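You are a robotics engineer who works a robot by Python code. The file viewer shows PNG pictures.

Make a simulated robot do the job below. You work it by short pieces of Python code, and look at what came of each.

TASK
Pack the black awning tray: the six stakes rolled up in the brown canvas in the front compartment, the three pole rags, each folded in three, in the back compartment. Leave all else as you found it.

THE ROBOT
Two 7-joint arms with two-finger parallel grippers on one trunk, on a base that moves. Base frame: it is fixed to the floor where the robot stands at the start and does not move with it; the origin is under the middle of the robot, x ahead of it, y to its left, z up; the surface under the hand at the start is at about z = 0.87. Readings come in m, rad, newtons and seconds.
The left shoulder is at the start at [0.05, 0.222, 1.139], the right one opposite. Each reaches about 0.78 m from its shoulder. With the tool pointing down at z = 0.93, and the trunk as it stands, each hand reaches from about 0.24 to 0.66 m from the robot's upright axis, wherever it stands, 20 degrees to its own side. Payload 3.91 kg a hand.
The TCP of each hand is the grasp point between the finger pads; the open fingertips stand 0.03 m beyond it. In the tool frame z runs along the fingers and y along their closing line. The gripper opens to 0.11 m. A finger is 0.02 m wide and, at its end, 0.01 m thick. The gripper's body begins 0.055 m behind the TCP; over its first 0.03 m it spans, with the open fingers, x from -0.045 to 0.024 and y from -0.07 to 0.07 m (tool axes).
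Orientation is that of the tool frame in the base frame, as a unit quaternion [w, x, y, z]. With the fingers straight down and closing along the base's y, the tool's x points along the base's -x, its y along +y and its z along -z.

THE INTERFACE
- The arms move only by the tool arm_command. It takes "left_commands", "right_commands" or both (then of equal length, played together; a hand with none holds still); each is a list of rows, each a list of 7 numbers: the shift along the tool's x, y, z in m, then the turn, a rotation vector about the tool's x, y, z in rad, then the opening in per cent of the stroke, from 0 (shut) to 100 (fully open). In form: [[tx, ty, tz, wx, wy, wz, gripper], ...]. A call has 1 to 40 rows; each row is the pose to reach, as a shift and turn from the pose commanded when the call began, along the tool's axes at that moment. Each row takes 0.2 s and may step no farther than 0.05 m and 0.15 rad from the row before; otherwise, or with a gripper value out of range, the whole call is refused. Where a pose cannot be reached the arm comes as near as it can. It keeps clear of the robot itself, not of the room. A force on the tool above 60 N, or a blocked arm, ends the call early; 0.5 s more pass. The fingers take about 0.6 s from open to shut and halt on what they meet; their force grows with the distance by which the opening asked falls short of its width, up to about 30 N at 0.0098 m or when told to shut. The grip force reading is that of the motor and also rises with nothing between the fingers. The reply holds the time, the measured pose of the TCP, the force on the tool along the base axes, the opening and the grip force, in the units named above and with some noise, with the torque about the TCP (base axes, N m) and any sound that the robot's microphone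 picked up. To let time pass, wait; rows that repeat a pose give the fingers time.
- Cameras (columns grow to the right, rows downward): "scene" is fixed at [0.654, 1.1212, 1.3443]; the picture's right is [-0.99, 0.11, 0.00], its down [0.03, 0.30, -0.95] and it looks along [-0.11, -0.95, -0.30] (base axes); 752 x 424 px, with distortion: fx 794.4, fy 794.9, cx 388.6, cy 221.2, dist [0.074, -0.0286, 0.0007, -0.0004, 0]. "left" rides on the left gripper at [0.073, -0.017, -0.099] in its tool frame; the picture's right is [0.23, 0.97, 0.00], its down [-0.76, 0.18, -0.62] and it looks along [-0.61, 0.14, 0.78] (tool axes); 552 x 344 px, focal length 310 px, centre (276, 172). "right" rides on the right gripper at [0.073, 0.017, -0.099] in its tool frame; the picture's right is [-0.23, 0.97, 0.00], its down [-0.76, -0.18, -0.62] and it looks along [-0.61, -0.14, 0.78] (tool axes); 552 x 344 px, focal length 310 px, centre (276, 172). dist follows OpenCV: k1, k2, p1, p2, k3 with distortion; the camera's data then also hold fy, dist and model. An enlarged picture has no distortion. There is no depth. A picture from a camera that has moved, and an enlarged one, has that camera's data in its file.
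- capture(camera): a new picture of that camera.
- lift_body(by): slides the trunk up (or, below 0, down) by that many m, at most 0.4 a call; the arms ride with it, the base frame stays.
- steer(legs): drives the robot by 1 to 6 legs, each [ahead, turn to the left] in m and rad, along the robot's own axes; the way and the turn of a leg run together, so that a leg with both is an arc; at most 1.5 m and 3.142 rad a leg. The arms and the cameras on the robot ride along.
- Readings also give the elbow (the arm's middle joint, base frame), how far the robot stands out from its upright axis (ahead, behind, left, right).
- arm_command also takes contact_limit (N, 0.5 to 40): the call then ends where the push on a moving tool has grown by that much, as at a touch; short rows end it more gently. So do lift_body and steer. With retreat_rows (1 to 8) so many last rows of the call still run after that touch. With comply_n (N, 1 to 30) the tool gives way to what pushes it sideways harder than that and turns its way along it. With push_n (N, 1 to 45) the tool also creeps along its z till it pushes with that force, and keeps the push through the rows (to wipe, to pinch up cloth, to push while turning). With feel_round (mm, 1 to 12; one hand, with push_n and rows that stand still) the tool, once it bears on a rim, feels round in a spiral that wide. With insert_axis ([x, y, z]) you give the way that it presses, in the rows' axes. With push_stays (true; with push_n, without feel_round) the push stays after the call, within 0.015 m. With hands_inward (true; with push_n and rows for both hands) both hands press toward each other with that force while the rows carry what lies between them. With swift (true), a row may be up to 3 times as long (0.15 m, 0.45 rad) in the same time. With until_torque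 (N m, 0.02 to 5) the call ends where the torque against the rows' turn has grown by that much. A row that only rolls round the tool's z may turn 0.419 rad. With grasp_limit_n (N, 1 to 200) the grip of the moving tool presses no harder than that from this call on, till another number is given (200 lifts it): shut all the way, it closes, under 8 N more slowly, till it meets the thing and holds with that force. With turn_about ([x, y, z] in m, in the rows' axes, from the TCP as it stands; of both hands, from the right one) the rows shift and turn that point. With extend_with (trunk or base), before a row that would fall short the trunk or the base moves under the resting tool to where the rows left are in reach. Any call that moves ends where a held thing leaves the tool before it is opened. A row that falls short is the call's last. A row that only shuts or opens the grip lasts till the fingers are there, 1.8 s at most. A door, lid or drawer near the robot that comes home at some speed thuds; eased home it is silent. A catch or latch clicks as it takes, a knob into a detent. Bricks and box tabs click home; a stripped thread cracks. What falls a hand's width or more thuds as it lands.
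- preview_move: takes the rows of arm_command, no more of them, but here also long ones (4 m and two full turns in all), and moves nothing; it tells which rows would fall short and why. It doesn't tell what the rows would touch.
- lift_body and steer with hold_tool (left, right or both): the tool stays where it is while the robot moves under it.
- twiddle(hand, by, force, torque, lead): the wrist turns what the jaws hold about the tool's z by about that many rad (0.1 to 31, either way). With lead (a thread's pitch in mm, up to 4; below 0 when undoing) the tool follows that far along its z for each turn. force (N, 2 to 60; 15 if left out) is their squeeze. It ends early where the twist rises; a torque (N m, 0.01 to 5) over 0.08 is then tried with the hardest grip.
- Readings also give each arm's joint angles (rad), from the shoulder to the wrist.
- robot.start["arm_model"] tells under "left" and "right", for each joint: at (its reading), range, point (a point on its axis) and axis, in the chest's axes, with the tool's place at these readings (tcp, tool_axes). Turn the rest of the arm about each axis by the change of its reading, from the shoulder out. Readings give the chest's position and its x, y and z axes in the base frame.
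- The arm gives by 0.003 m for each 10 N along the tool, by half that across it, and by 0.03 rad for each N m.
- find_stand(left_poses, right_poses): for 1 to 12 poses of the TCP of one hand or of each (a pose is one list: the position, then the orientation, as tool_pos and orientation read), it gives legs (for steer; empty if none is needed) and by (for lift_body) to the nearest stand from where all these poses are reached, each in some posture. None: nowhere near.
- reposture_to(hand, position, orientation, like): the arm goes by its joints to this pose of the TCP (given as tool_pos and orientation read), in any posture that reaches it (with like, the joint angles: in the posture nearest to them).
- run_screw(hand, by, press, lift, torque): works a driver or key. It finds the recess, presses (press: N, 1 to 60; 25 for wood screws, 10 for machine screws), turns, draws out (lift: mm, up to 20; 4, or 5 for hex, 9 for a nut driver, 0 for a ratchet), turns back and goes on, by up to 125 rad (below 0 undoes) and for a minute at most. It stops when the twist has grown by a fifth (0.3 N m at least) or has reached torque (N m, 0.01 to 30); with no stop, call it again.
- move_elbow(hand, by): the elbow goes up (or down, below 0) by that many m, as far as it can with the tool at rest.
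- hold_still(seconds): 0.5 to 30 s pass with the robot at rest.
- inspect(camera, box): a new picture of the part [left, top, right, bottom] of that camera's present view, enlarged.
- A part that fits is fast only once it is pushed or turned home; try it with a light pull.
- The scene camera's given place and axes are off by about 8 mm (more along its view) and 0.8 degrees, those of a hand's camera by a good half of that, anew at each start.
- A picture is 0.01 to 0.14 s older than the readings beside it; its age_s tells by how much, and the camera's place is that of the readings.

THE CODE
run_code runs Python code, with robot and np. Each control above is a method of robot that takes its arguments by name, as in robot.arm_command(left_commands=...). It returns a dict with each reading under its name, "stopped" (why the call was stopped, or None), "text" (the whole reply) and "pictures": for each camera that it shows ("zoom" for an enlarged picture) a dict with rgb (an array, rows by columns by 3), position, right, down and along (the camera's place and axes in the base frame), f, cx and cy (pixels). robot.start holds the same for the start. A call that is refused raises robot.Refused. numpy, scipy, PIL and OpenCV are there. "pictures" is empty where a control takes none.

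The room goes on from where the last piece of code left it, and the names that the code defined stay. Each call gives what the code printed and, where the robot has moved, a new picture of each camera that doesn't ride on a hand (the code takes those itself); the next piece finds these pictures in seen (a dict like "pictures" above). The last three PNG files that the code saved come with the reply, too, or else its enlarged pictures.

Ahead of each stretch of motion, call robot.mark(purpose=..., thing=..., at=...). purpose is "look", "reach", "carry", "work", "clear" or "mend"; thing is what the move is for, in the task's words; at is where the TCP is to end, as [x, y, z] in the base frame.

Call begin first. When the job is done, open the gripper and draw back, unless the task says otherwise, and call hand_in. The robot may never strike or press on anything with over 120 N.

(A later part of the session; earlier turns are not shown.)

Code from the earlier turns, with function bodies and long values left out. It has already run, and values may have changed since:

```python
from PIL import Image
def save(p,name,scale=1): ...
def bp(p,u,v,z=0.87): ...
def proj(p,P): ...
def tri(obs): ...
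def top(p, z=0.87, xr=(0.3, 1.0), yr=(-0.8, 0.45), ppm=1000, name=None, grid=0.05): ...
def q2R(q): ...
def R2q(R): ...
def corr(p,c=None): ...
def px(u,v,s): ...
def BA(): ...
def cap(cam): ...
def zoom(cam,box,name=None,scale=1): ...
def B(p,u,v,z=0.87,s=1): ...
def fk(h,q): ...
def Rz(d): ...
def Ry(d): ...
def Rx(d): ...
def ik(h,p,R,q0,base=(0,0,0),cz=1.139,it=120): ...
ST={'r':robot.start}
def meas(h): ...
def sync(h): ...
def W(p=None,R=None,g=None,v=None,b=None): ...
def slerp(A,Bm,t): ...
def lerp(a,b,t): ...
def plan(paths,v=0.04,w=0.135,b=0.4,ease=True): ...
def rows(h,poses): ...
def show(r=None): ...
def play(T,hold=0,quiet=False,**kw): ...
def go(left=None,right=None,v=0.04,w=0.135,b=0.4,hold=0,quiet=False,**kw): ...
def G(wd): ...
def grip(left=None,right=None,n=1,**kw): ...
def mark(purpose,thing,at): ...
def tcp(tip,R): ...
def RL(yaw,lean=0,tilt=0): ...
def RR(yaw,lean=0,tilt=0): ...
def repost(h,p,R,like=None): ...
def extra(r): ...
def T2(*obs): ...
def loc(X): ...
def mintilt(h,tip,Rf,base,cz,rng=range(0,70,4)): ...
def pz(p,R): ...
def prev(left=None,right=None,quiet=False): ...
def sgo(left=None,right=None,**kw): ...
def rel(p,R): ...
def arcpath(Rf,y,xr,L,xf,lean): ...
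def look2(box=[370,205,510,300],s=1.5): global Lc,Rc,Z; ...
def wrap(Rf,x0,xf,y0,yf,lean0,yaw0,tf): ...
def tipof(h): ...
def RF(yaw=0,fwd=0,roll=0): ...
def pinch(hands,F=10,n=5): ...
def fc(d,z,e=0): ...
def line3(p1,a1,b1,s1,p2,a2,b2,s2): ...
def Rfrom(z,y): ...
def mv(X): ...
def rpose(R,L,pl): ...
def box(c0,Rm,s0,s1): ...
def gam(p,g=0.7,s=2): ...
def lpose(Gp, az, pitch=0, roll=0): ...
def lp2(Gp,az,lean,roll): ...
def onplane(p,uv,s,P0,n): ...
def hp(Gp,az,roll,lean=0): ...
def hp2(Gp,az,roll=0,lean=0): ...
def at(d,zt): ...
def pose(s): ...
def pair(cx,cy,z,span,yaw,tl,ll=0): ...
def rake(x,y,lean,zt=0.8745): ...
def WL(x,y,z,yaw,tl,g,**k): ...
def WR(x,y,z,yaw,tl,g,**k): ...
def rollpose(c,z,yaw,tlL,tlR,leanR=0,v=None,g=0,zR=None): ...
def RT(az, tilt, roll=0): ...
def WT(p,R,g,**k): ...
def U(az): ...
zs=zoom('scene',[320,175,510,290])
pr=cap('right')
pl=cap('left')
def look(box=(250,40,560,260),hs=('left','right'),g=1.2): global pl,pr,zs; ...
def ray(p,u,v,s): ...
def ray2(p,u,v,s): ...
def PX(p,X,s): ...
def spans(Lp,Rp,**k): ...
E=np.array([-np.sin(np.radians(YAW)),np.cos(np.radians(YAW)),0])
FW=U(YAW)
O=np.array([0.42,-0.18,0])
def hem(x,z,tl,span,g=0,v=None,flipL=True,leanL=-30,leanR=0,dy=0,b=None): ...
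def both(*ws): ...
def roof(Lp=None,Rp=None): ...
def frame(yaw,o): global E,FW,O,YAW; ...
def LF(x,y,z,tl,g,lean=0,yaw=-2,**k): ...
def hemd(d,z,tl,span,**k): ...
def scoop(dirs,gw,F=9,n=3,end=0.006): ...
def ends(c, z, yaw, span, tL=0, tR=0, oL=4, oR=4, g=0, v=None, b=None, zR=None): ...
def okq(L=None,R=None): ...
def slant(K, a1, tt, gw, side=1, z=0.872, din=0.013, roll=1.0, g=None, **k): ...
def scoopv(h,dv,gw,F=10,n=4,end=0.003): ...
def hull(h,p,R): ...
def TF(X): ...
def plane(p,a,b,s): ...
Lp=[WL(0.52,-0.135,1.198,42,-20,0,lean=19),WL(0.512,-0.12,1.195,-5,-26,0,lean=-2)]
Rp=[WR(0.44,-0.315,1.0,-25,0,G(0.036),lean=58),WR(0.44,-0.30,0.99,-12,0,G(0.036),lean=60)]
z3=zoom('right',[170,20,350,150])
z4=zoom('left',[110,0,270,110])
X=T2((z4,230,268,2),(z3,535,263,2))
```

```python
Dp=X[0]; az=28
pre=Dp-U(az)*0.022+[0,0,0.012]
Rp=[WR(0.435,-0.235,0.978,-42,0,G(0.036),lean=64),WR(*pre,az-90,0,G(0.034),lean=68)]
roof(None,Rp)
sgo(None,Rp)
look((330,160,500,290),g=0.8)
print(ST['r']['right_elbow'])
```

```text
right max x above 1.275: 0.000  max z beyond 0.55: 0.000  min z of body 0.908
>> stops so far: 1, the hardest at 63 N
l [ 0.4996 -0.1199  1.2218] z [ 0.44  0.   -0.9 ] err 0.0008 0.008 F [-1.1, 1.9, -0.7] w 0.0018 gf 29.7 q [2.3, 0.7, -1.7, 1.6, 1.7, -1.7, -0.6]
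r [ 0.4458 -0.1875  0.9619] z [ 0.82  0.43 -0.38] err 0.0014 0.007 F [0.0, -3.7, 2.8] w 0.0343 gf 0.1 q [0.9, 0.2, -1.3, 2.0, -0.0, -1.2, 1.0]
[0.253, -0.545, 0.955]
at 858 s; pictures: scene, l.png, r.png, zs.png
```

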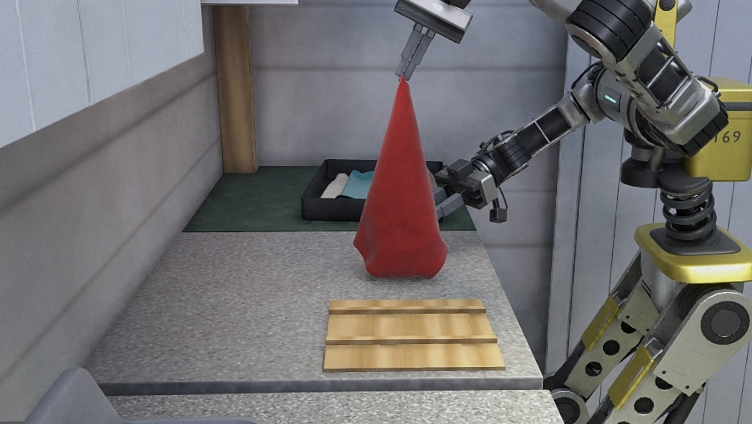

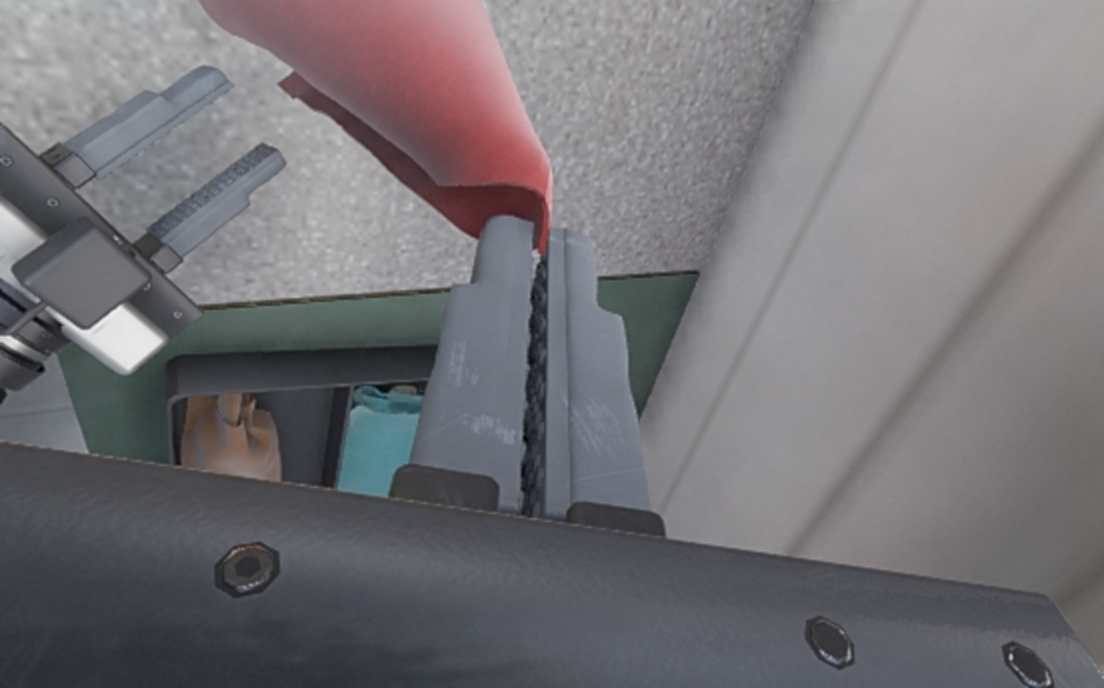

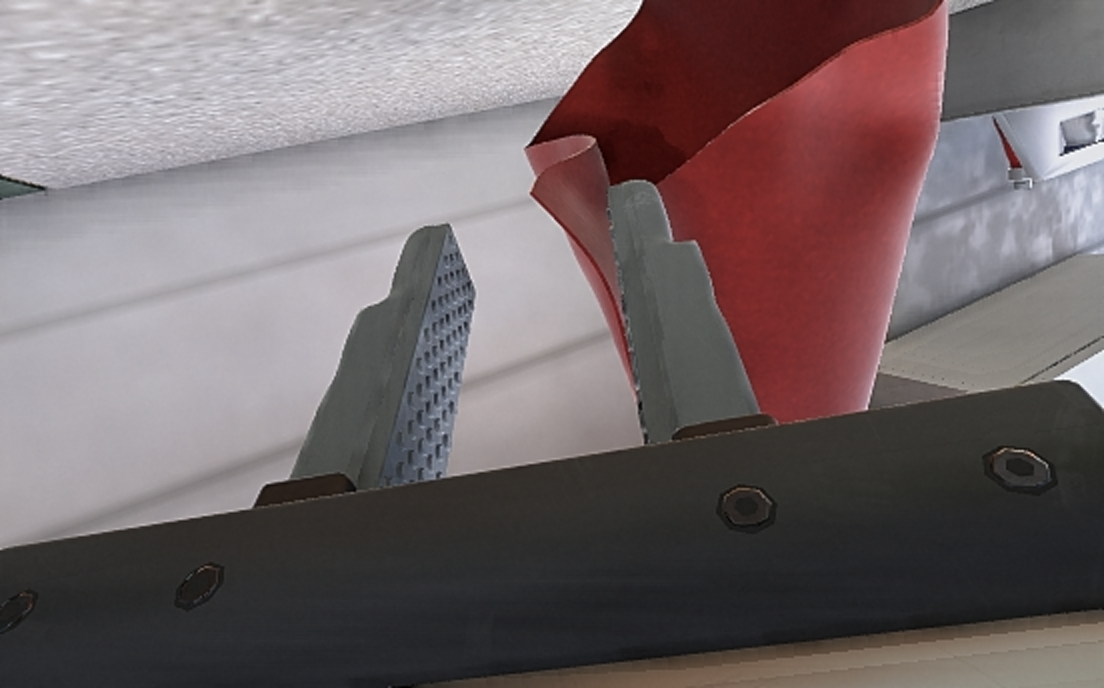

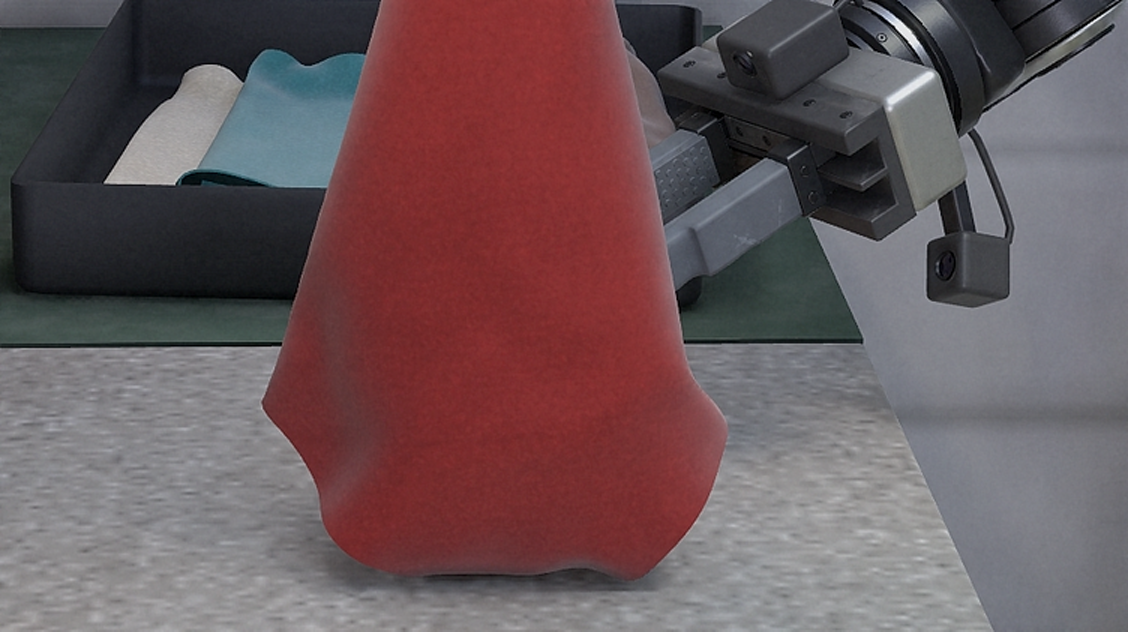

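```python
D=T2((pl,278,83,2),(pr,530,193,2)); print(D, T2((z3,535,263,2),(pr,530,193,2)))
Dp=D[0]; assert np.linalg.norm(Dp-X[0])<0.008
az=32; tipG=Dp+U(az)*0.019+U(az+90)*0.003+[0,0,0.004]; print(tipG)
sgo(None,[WR(*tipG,az-90,0,G(0.034),lean=68,v=0.025)],quiet=True)
grip(right=0)
look((330,160,500,290),g=0.8)
print(np.linalg.norm(tipof('left')-tipof('right')),ST['r']['right_elbow'])
```

```text
(array([ 0.4898, -0.1651,  0.9392]), array([0.0019, 0.0019])) (array([ 0.4905, -0.1668,  0.9396]), array([0.0002, 0.0002]))
[ 0.50432316 -0.15248739  0.9432    ]
>> stops so far: 1, the hardest at 63 N
>> stops so far: 1, the hardest at 63 N
l [ 0.4996 -0.12    1.2219] z [ 0.44  0.   -0.9 ] err 0.0008 0.008 F [-1.4, 1.2, -1.0] w 0.0018 gf 29.9 q [2.3, 0.7, -1.7, 1.6, 1.8, -1.7, -0.6]
r [ 0.4815 -0.1668  0.9536] z [ 0.79  0.49 -0.37] err 0.0012 0.005 F [-0.1, -3.1, 1.4] w 0.002 gf 29.9 q [0.9, 0.1, -1.3, 1.8, 0.1, -1.0, 1.0]
0.25400315829181264 [0.262, -0.533, 0.964]
at 861 s; pictures: scene, l.png, r.png, zs.png
```

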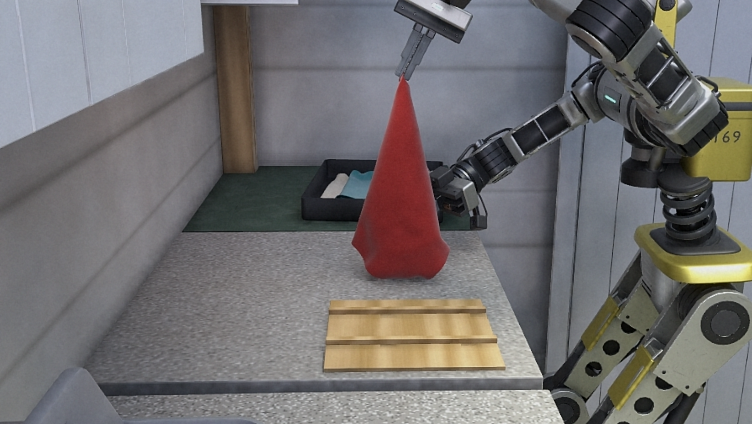

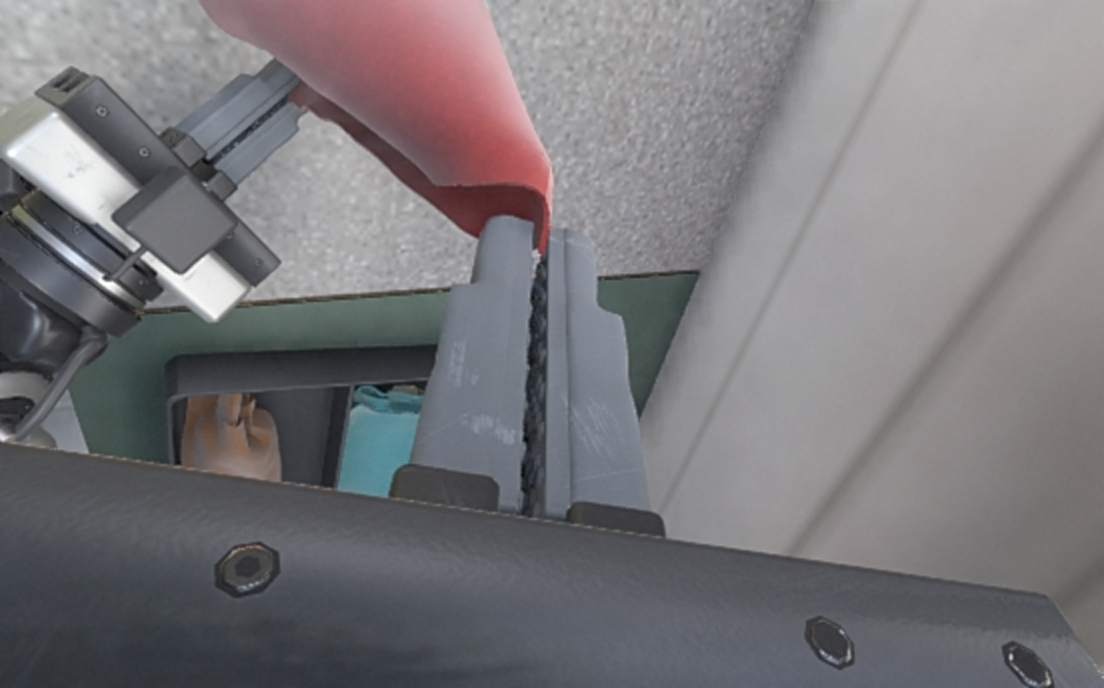

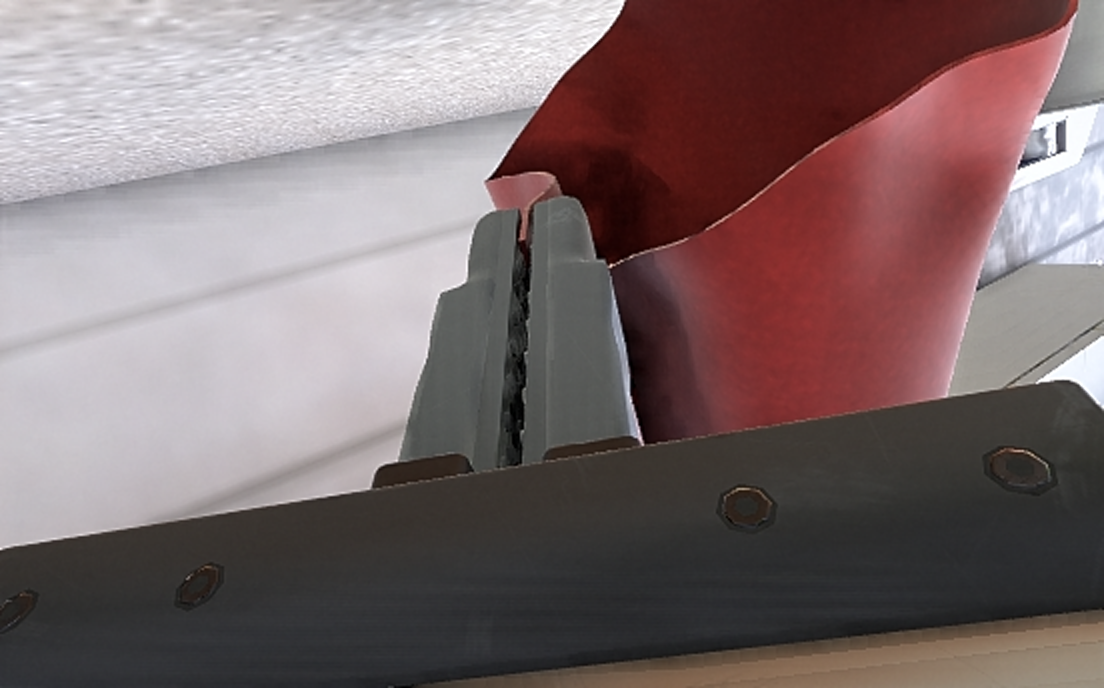

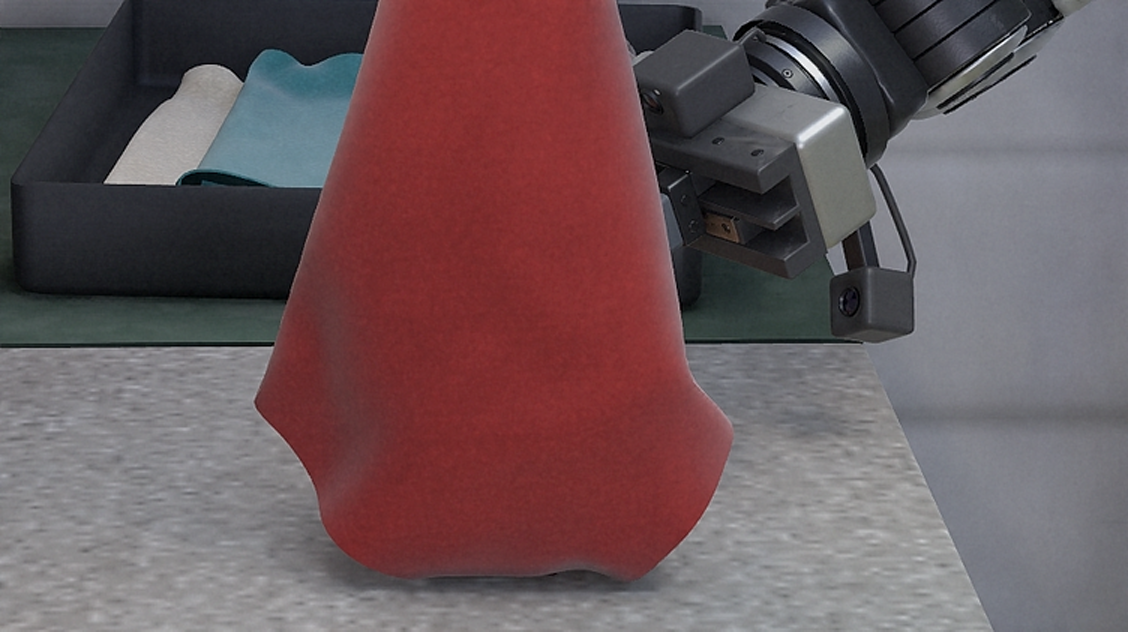

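```python
frame(-3,(0.42,-0.170))
lf,rf=hem(0.51,1.16,-33,0.247,flipL=False,leanL=25)
Lp=[WL(0.51,-0.105,1.192,-5,-28,0,lean=4),WL(0.512,-0.075,1.178,-4,-31,0,lean=14),lf]
Rp=[WR(0.485,-0.215,0.985,-42,0,0,lean=58),WR(0.485,-0.285,1.07,-20,-18,0,lean=28),rf]
T=plan({'left':Lp,'right':Rp}); print(np.round([np.linalg.norm(p+0.03*R[:,2]-q-0.03*S[:,2]) for (p,R,g),(q,S,_) in zip(T['left'],T['right'])],3))
roof(Lp,Rp)
mark('work','red pole rag, spreading it',rf['p'])
sgo(Lp,Rp,v=0.035)
look((270,60,500,290),g=0.8)
```

```text
[0.248 0.24  0.234 0.229 0.226 0.226 0.228 0.231 0.233 0.235 0.237 0.243
 0.247]
left max x above 1.275: 0.538  max z beyond 0.55: 0.000  min z of body 1.178
right max x above 1.275: 0.492  max z beyond 0.55: 0.000  min z of body 0.913
>> stops so far: 1, the hardest at 63 N
l [ 0.5031 -0.0377  1.1833] z [ 0.47 -0.45 -0.76] err 0.0010 0.004 F [-2.9, -2.5, 2.5] w 0.0018 gf 30.3 q [2.1, 1.2, -1.6, 1.8, 1.9, -1.3, -1.0]
r [ 0.4874 -0.296   1.1845] z [ 0.54 -0.03 -0.84] err 0.0014 0.008 F [0.0, 0.6, -0.4] w 0.002 gf 30.5 q [2.0, 0.2, -1.4, 1.5, 1.4, -1.7, -0.3]
at 866 s; pictures: scene, l.png, r.png, zs.png
```

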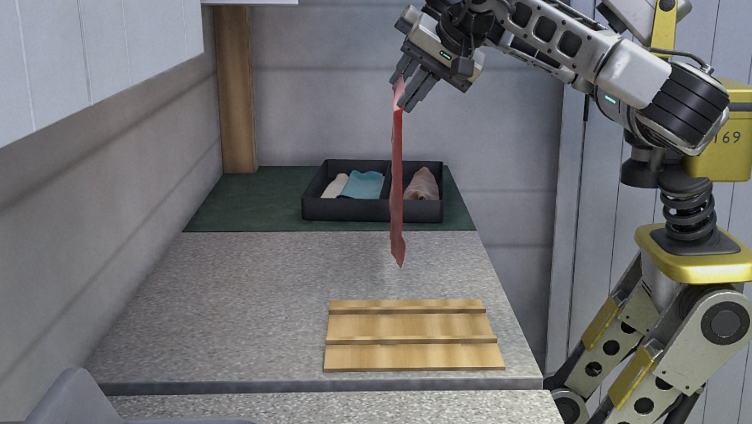

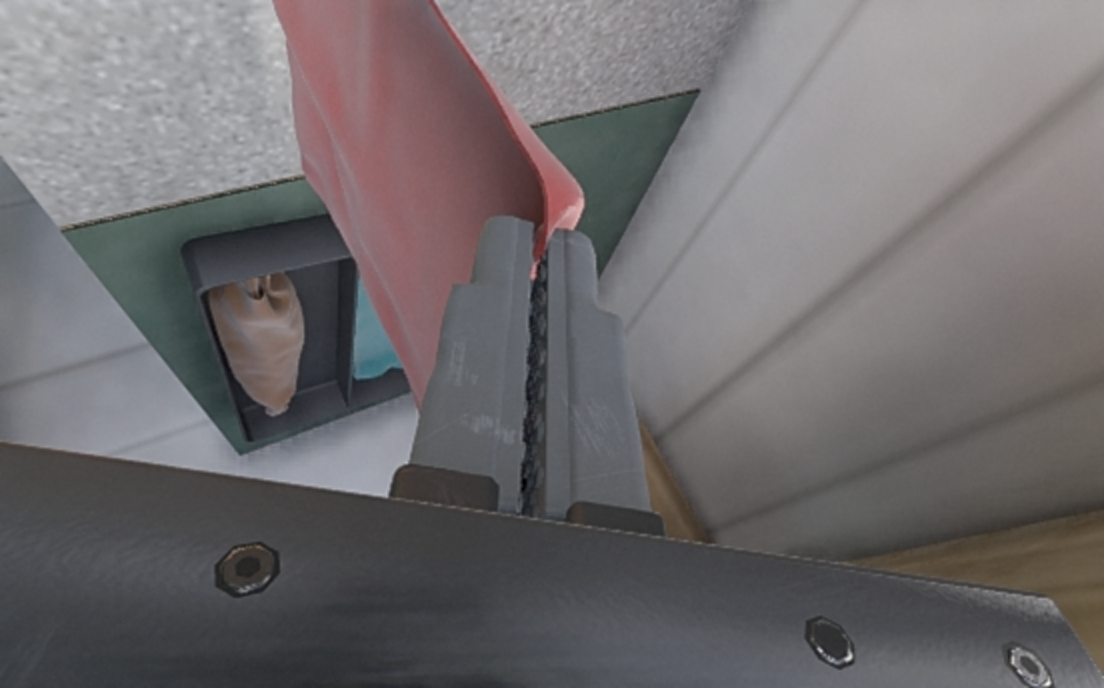

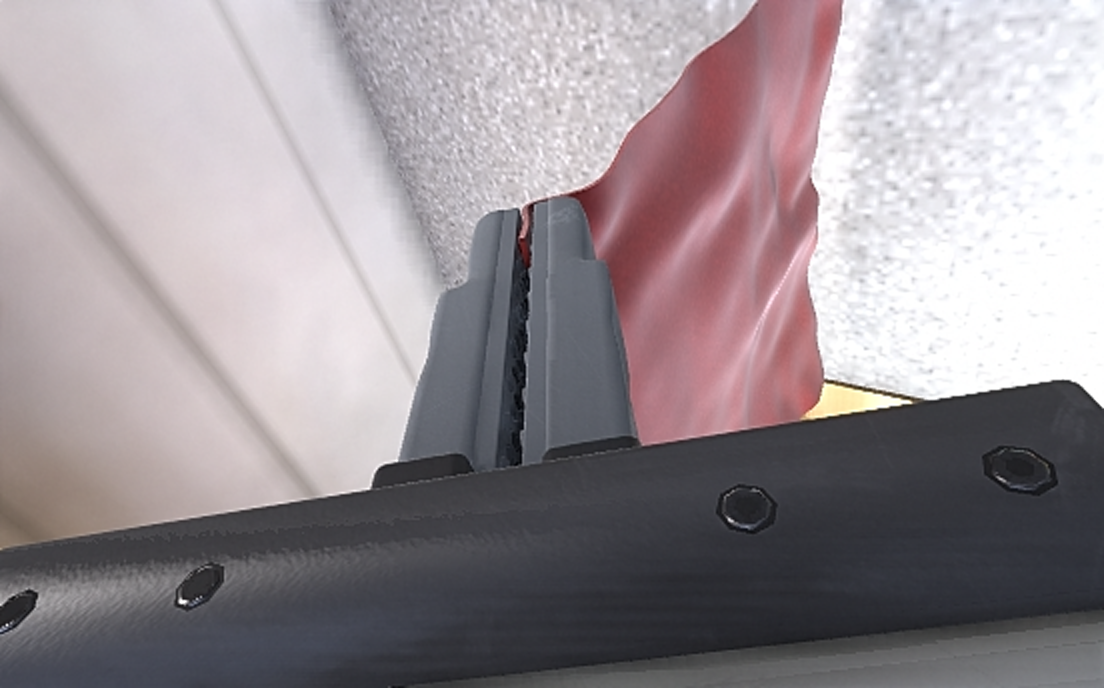

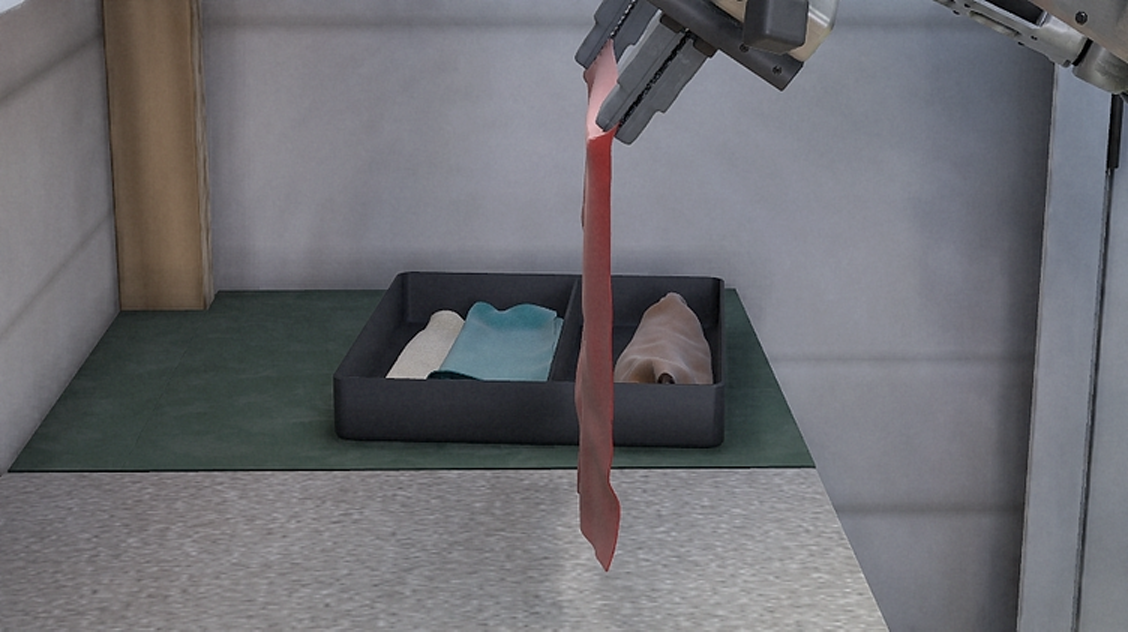

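```python
o,d=ray2(zs,606,572,1.5); A_=o+d*(-0.042-o[1])/d[1]; print(A_); hang=1.16-A_[2]; print(hang)
zt_=0.872+min(hang,0.262)
def hr(x,z,tl,span=0.247,**k):
    k.setdefault('leanL',25); return hem(x,z,tl,span,flipL=False,**k)
Lp,Rp=both(hr(0.575,zt_+0.018,-46),hr(0.617,zt_+0.006,-50),hr(0.585,zt_-0.016,-46),hr(0.49,zt_-0.10,-28),hr(0.358,0.925,-5))
roof(Lp,Rp)
mark('work','red pole rag, laying it flat',Rp[-1]['p'])
sgo(Lp,Rp,v=0.032)
look((320,190,510,310),g=0.8)
```

```text
[ 0.51909545 -0.042       0.90458164]
0.2554183574633533
left max x above 1.275: 0.546  max z beyond 0.55: 1.267  min z of body 0.986
right max x above 1.275: 0.539  max z beyond 0.55: 1.257  min z of body 1.004
>> stops so far: 1, the hardest at 63 N
l [ 0.3647 -0.0294  0.9521] z [ 0.06 -0.42 -0.91] err 0.0022 0.011 F [-1.5, -2.7, 2.1] w 0.0018 gf 30.2 q [1.8, 1.5, -1.8, 2.2, 1.8, -1.2, -0.9]
r [ 0.3487 -0.289   0.9544] z [ 0.09 -0.01 -1.  ] err 0.0011 0.005 F [1.6, 0.0, 1.6] w 0.002 gf 29.8 q [1.6, 0.2, -1.5, 1.9, 1.5, -1.6, 0.0]
at 869 s; pictures: scene, l.png, r.png, zs.png
```

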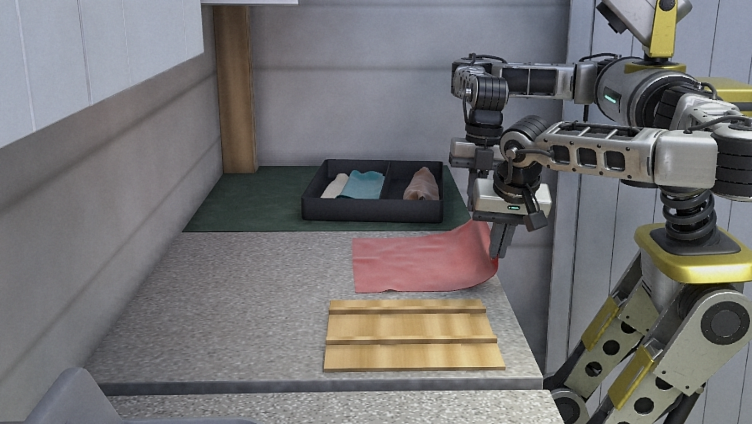

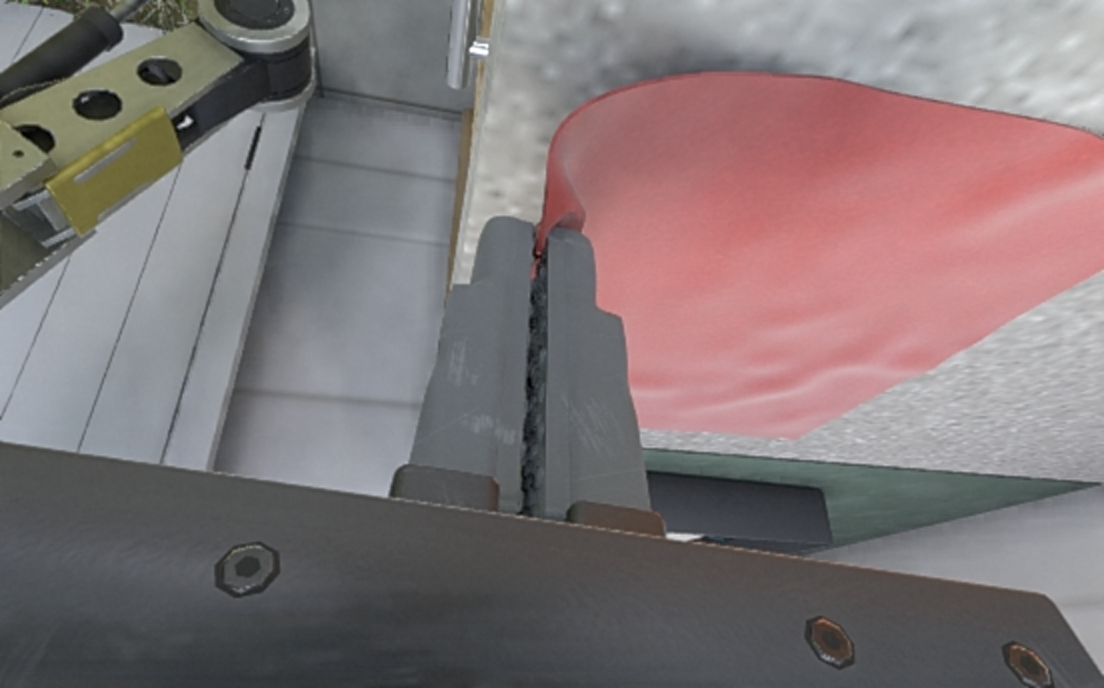

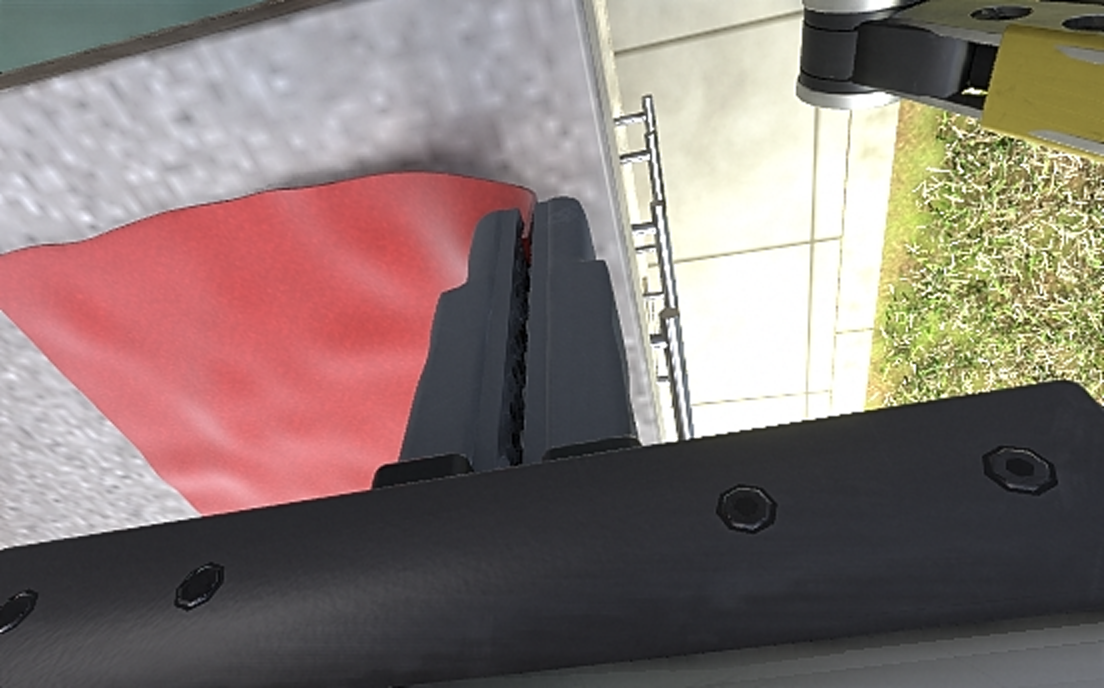

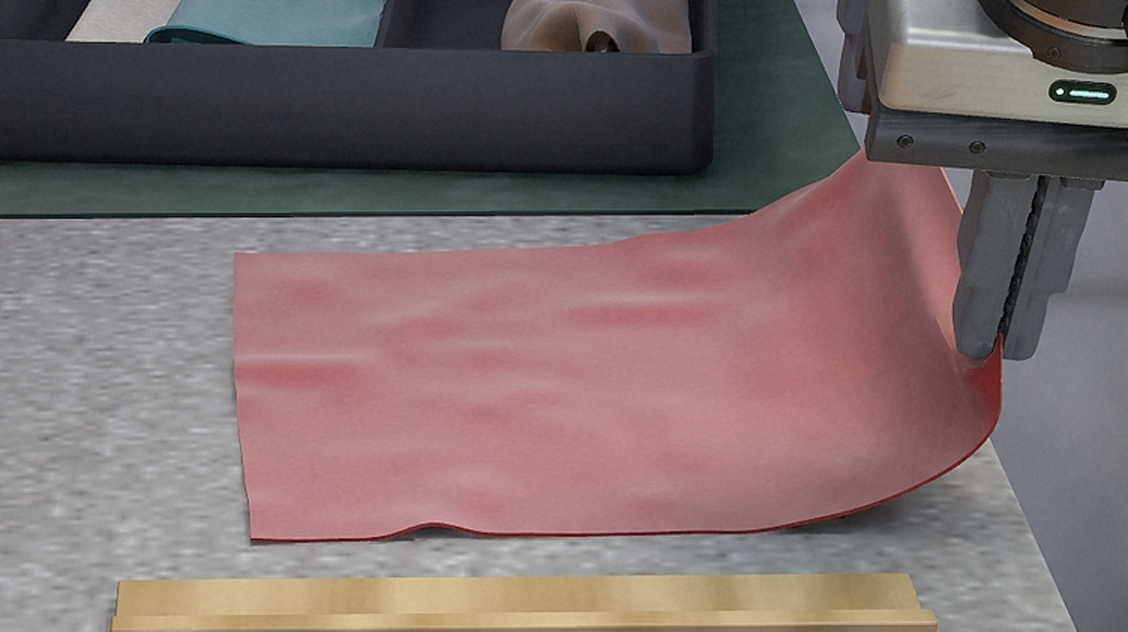

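```python
cA=B(zs,250,540,0.872,1.5); cB=B(zs,233,253,0.872,1.5); print(cA,cB,np.linalg.norm(cA-cB),B(pl,797,438,0.872,2))
print('right hem',B(pr,0,254,0.872,2),B(pr,250,195,0.872,2),'left hem',B(pl,1080,130,0.872,2),B(pl,830,78,0.872,2),B(zs,750,532,0.872,1.5))
tl_,tr_=tipof('left'),tipof('right'); print(tl_,tr_)
yw=np.degrees(np.arctan2(-(cA-cB)[0],(cA-cB)[1])); print(yw)
frame(-1.5,((tl_[0]+tr_[0])/2,(tl_[1]+tr_[1])/2))
far=((cA+cB)/2-O)@FW; print(far,(cA-O)@FW,(cB-O)@FW,(cA-O)@E,(cB-O)@E)
```

```text
[ 0.5907 -0.0286  0.872 ] [ 0.5812 -0.2961  0.872 ] 0.26766863843192384 [ 0.5795 -0.3009  0.872 ]
right hem [ 0.5576 -0.3027  0.872 ] [ 0.4519 -0.3     0.872 ] left hem [ 0.5173 -0.0309  0.872 ] [ 0.4385 -0.026   0.872 ] [ 0.4426 -0.0215  0.872 ]
[ 0.36454846 -0.04342442  0.925     ] [ 0.35162148 -0.29008592  0.925     ]
-2.033948569142761
0.22767163357362305 0.22891883903107893 0.22642442811616725 0.1441969800326096 -0.12346003540727672
at 869 s; pictures: none, as the robot has not moved
```

```python
frame(-2,(O[0],O[1]+0.004))
d1=far-0.116
def hrd(d,z,tl,span,**k): return hemd(d,z,tl,span,flipL=False,**k)
Lp,Rp=both(hrd(0.035,0.945,6,0.247,leanL=24),hrd(d1-0.018,0.92,16,0.248,leanL=22),hrd(d1,0.887,21,0.25,leanL=20,v=0.025))
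roof(Lp,Rp)
mark('work','red pole rag, first fold',Rp[-1]['p'])
sgo(Lp,Rp,v=0.03)
look((320,190,510,310),g=0.8)
```

```text
left max x above 1.275: 0.000  max z beyond 0.55: 1.153  min z of body 0.929
right max x above 1.275: 0.000  max z beyond 0.55: 1.168  min z of body 0.941
>> stops so far: 1, the hardest at 63 N
l [ 0.4874 -0.0313  0.9135] z [-0.35 -0.33 -0.88] err 0.0029 0.004 F [-2.4, -4.6, 2.5] w 0.0018 gf 29.2 q [1.7, 0.9, -1.9, 1.3, 2.2, -1.5, -1.1]
r [ 0.4756 -0.2905  0.9147] z [-0.36  0.01 -0.93] err 0.0016 0.004 F [-0.4, 3.1, 0.6] w 0.002 gf 29.6 q [1.5, -0.1, -1.5, 0.8, 1.7, -1.8, -0.8]
at 871 s; pictures: scene, l.png, r.png, zs.png
```

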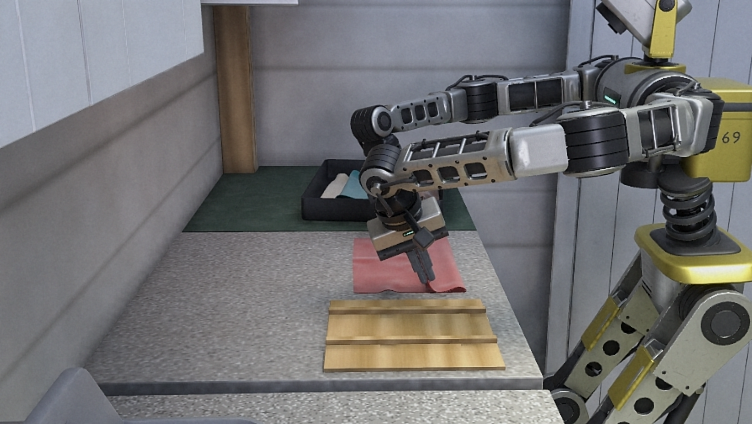

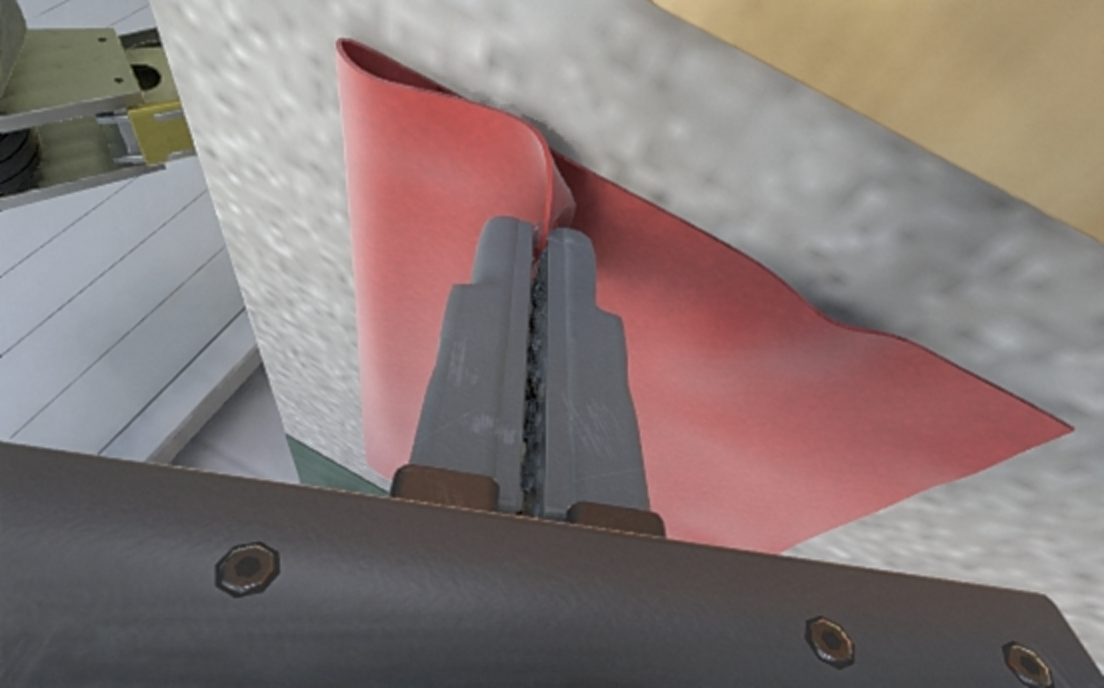

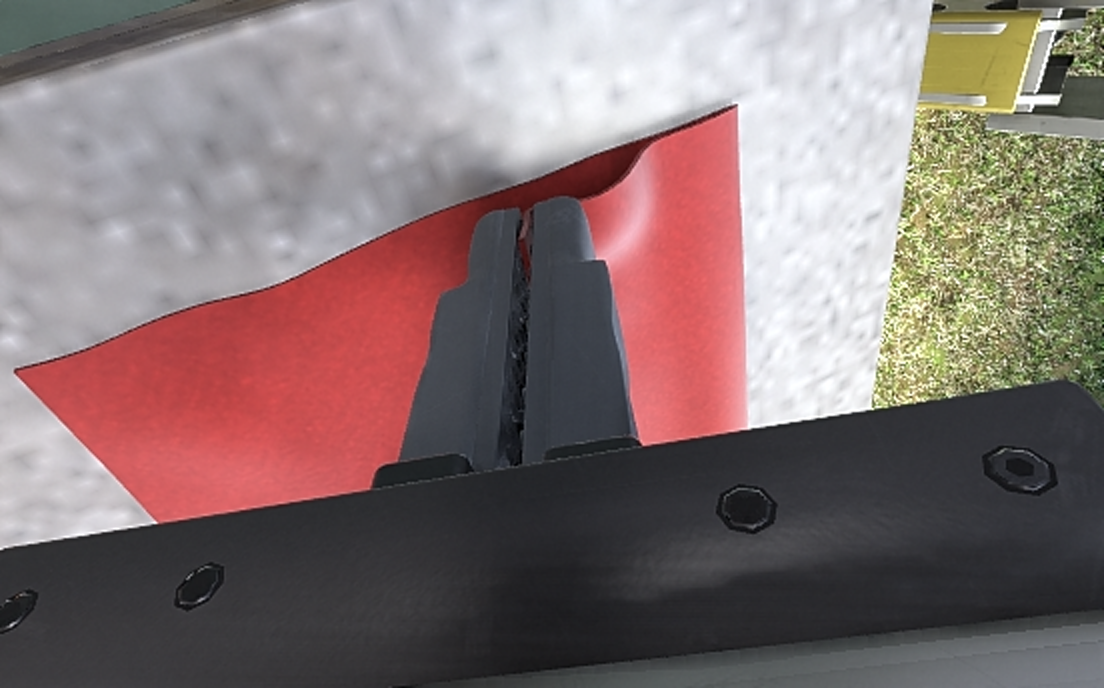

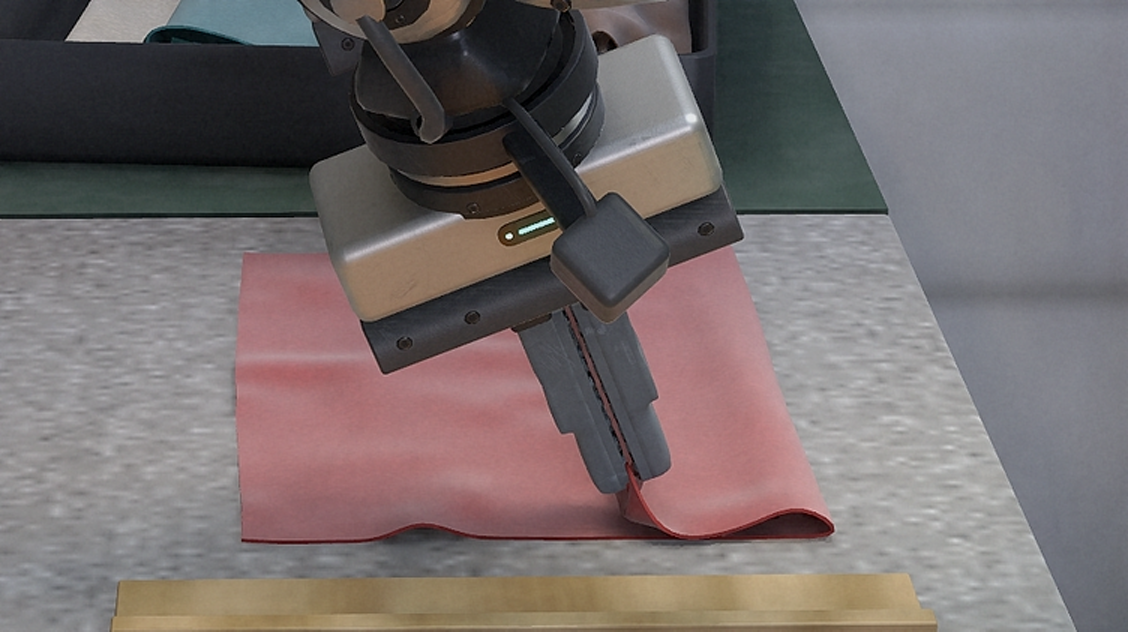

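```python
fl=B(zs,834,528,0.874,1.5); fr=B(pr,737,106,0.873,2); cA=B(pl,1074,430,0.872,2); cB=B(pr,15,370,0.872,2); print(fl,fr,cA,cB,(cA-fl)@FW,(cB-fr)@FW)
Lp,Rp=both(hrd(d1+0.006,0.886,18,0.248,g=G(0.014),leanL=16,v=0.02),hrd(d1+0.036,0.882,8,0.248,g=G(0.016),leanL=6,v=0.025),hrd(far-0.03,0.905,2,0.244,g=G(0.030),leanL=0))
sgo(Lp,Rp,b=0.25)
look((320,190,510,310),g=0.8)
```

```text
[ 0.4182 -0.0175  0.874 ] [ 0.4035 -0.2958  0.873 ] [ 0.5927 -0.0314  0.872 ] [ 0.576  -0.3042  0.872 ] 0.17487880231899697 0.17268807343309497
>> stops so far: 1, the hardest at 63 N
l [ 0.5628 -0.0458  0.9358] z [-0.03  0.01 -1.  ] err 0.0028 0.005 F [-1.3, -0.7, -0.3] w 0.0297 gf 0.0 q [1.8, 0.7, -2.0, 1.3, 1.8, -1.4, -1.0]
r [ 0.5522 -0.2922  0.9348] z [-0.04  0.   -1.  ] err 0.0007 0.006 F [-2.6, 1.0, -0.4] w 0.03 gf 0.1 q [1.5, -0.2, -1.5, 0.6, 1.5, -1.6, -0.9]
at 872 s; pictures: scene, l.png, r.png, zs.png
```

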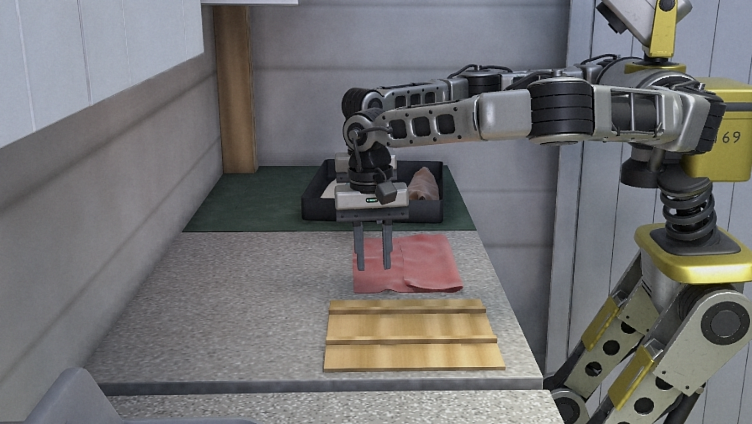

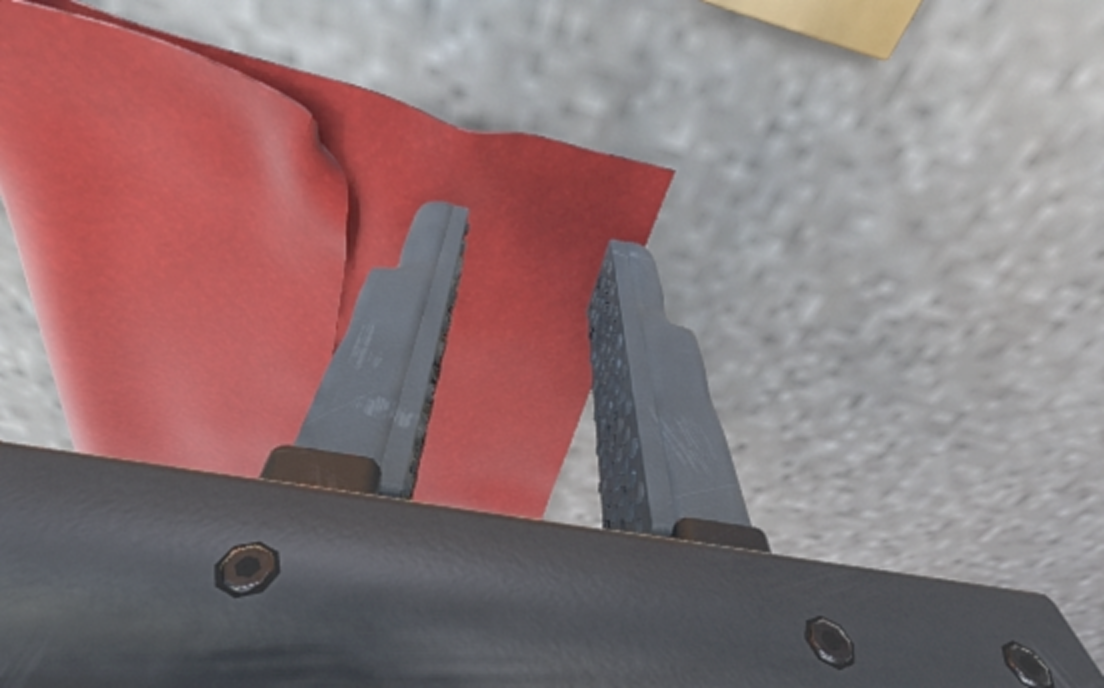

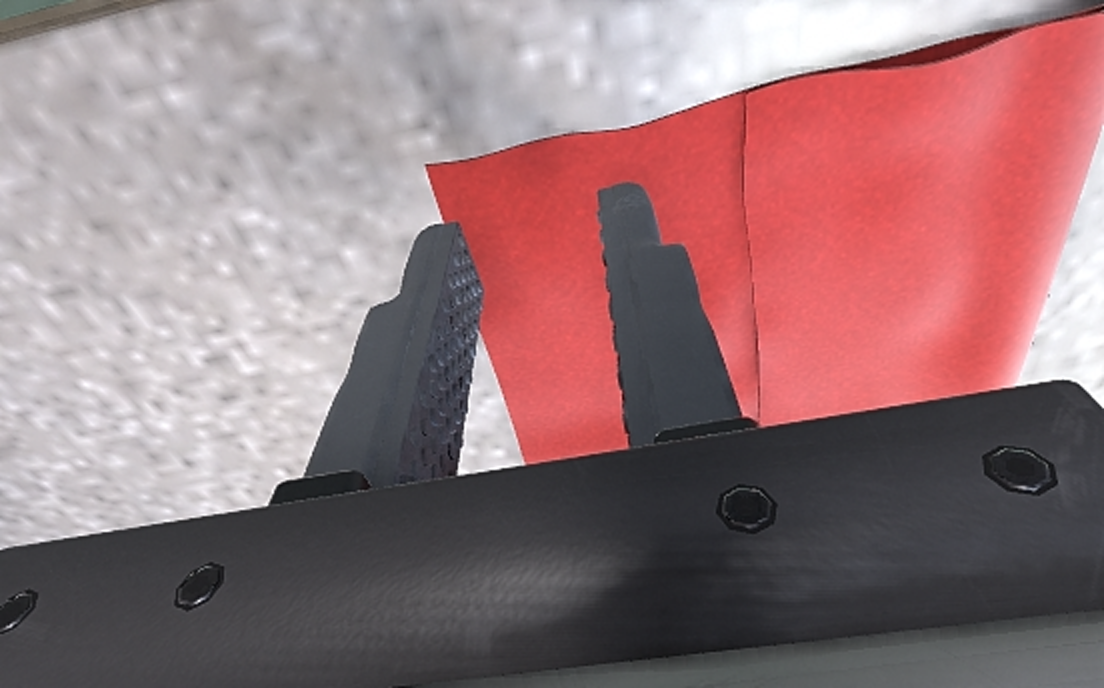

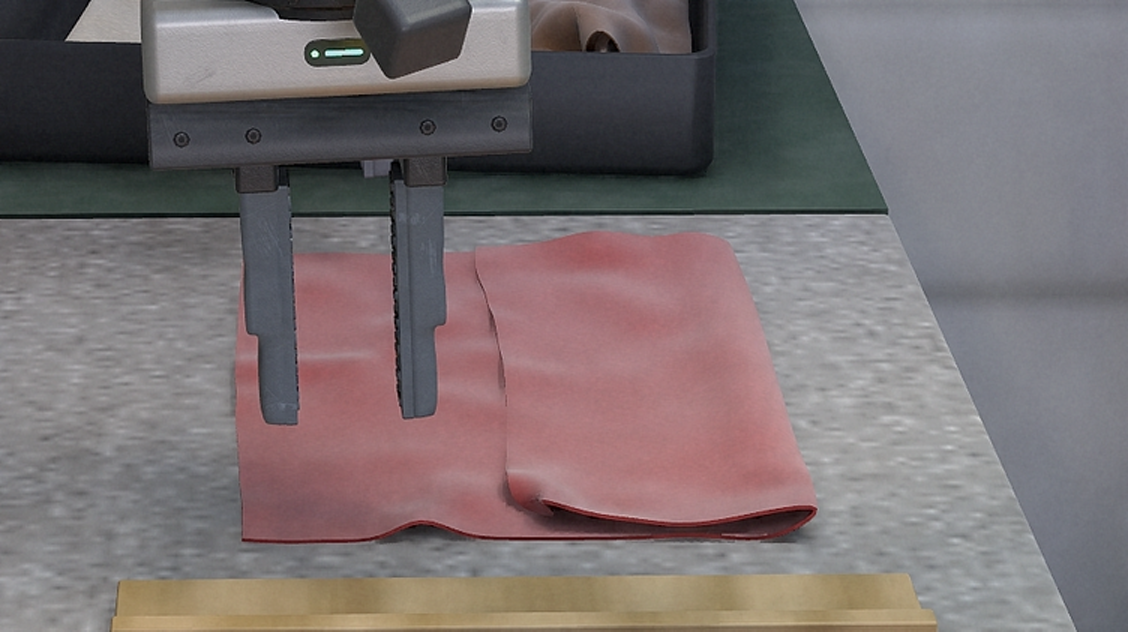

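```python
cA=B(pl,675,170,0.872,2); hA=B(pl,648,243,0.872,2); cB=B(pr,425,165,0.872,2); hB=B(pr,442,220,0.872,2)
fL=B(pl,346,245,0.875,2); fR=B(pr,745,180,0.874,2)
print(cA,hA,cB,hB,fL,fR,(hA-fL)@FW,(hB-fR)@FW)
gw=0.029; yw=-3.3
pL=cA+(hA-cA)/np.linalg.norm(hA-cA)*0.0145+U(yw)*(0.003-gw/2); pR=cB+(hB-cB)/np.linalg.norm(hB-cB)*0.0145+U(yw)*(0.003-gw/2)
print(pL,pR)
Lp=[WL(pL[0],pL[1],0.886,yw,1.2,G(gw)),WL(pL[0],pL[1],0.8725,yw,1.2,G(gw),v=0.02)]
Rp=[WR(pR[0],pR[1],0.886,yw,1.4,G(gw)),WR(pR[0],pR[1],0.8725,yw,1.4,G(gw),v=0.02)]
mark('reach','red pole rag, far hem',Rp[-1]['p'])
sgo(Lp,Rp)
look((320,190,510,310),g=0.8)
```

```text
[ 0.5928 -0.031   0.872 ] [ 0.5922 -0.0527  0.872 ] [ 0.578  -0.3052  0.872 ] [ 0.5796 -0.2893  0.872 ] [ 0.5099 -0.0698  0.875 ] [ 0.4977 -0.2784  0.874 ] 0.08165308367005873 0.08223051324692122
[ 0.5809183  -0.04483247  0.872     ] [ 0.56797086 -0.29011088  0.872     ]
>> stops so far: 1, the hardest at 63 N
l [ 0.5836 -0.0423  0.9033] z [-0.02  0.   -1.  ] err 0.0034 0.005 F [-1.3, 0.2, 1.1] w 0.0297 gf 0.1 q [1.7, 0.7, -1.9, 1.2, 1.8, -1.4, -1.1]
r [ 0.5687 -0.2902  0.9019] z [-0.03  0.   -1.  ] err 0.0006 0.004 F [-0.6, -0.5, 1.4] w 0.03 gf 0.0 q [1.5, -0.4, -1.5, 0.2, 1.5, -1.5, -1.1]
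at 873 s; pictures: scene, l.png, r.png, zs.png
```

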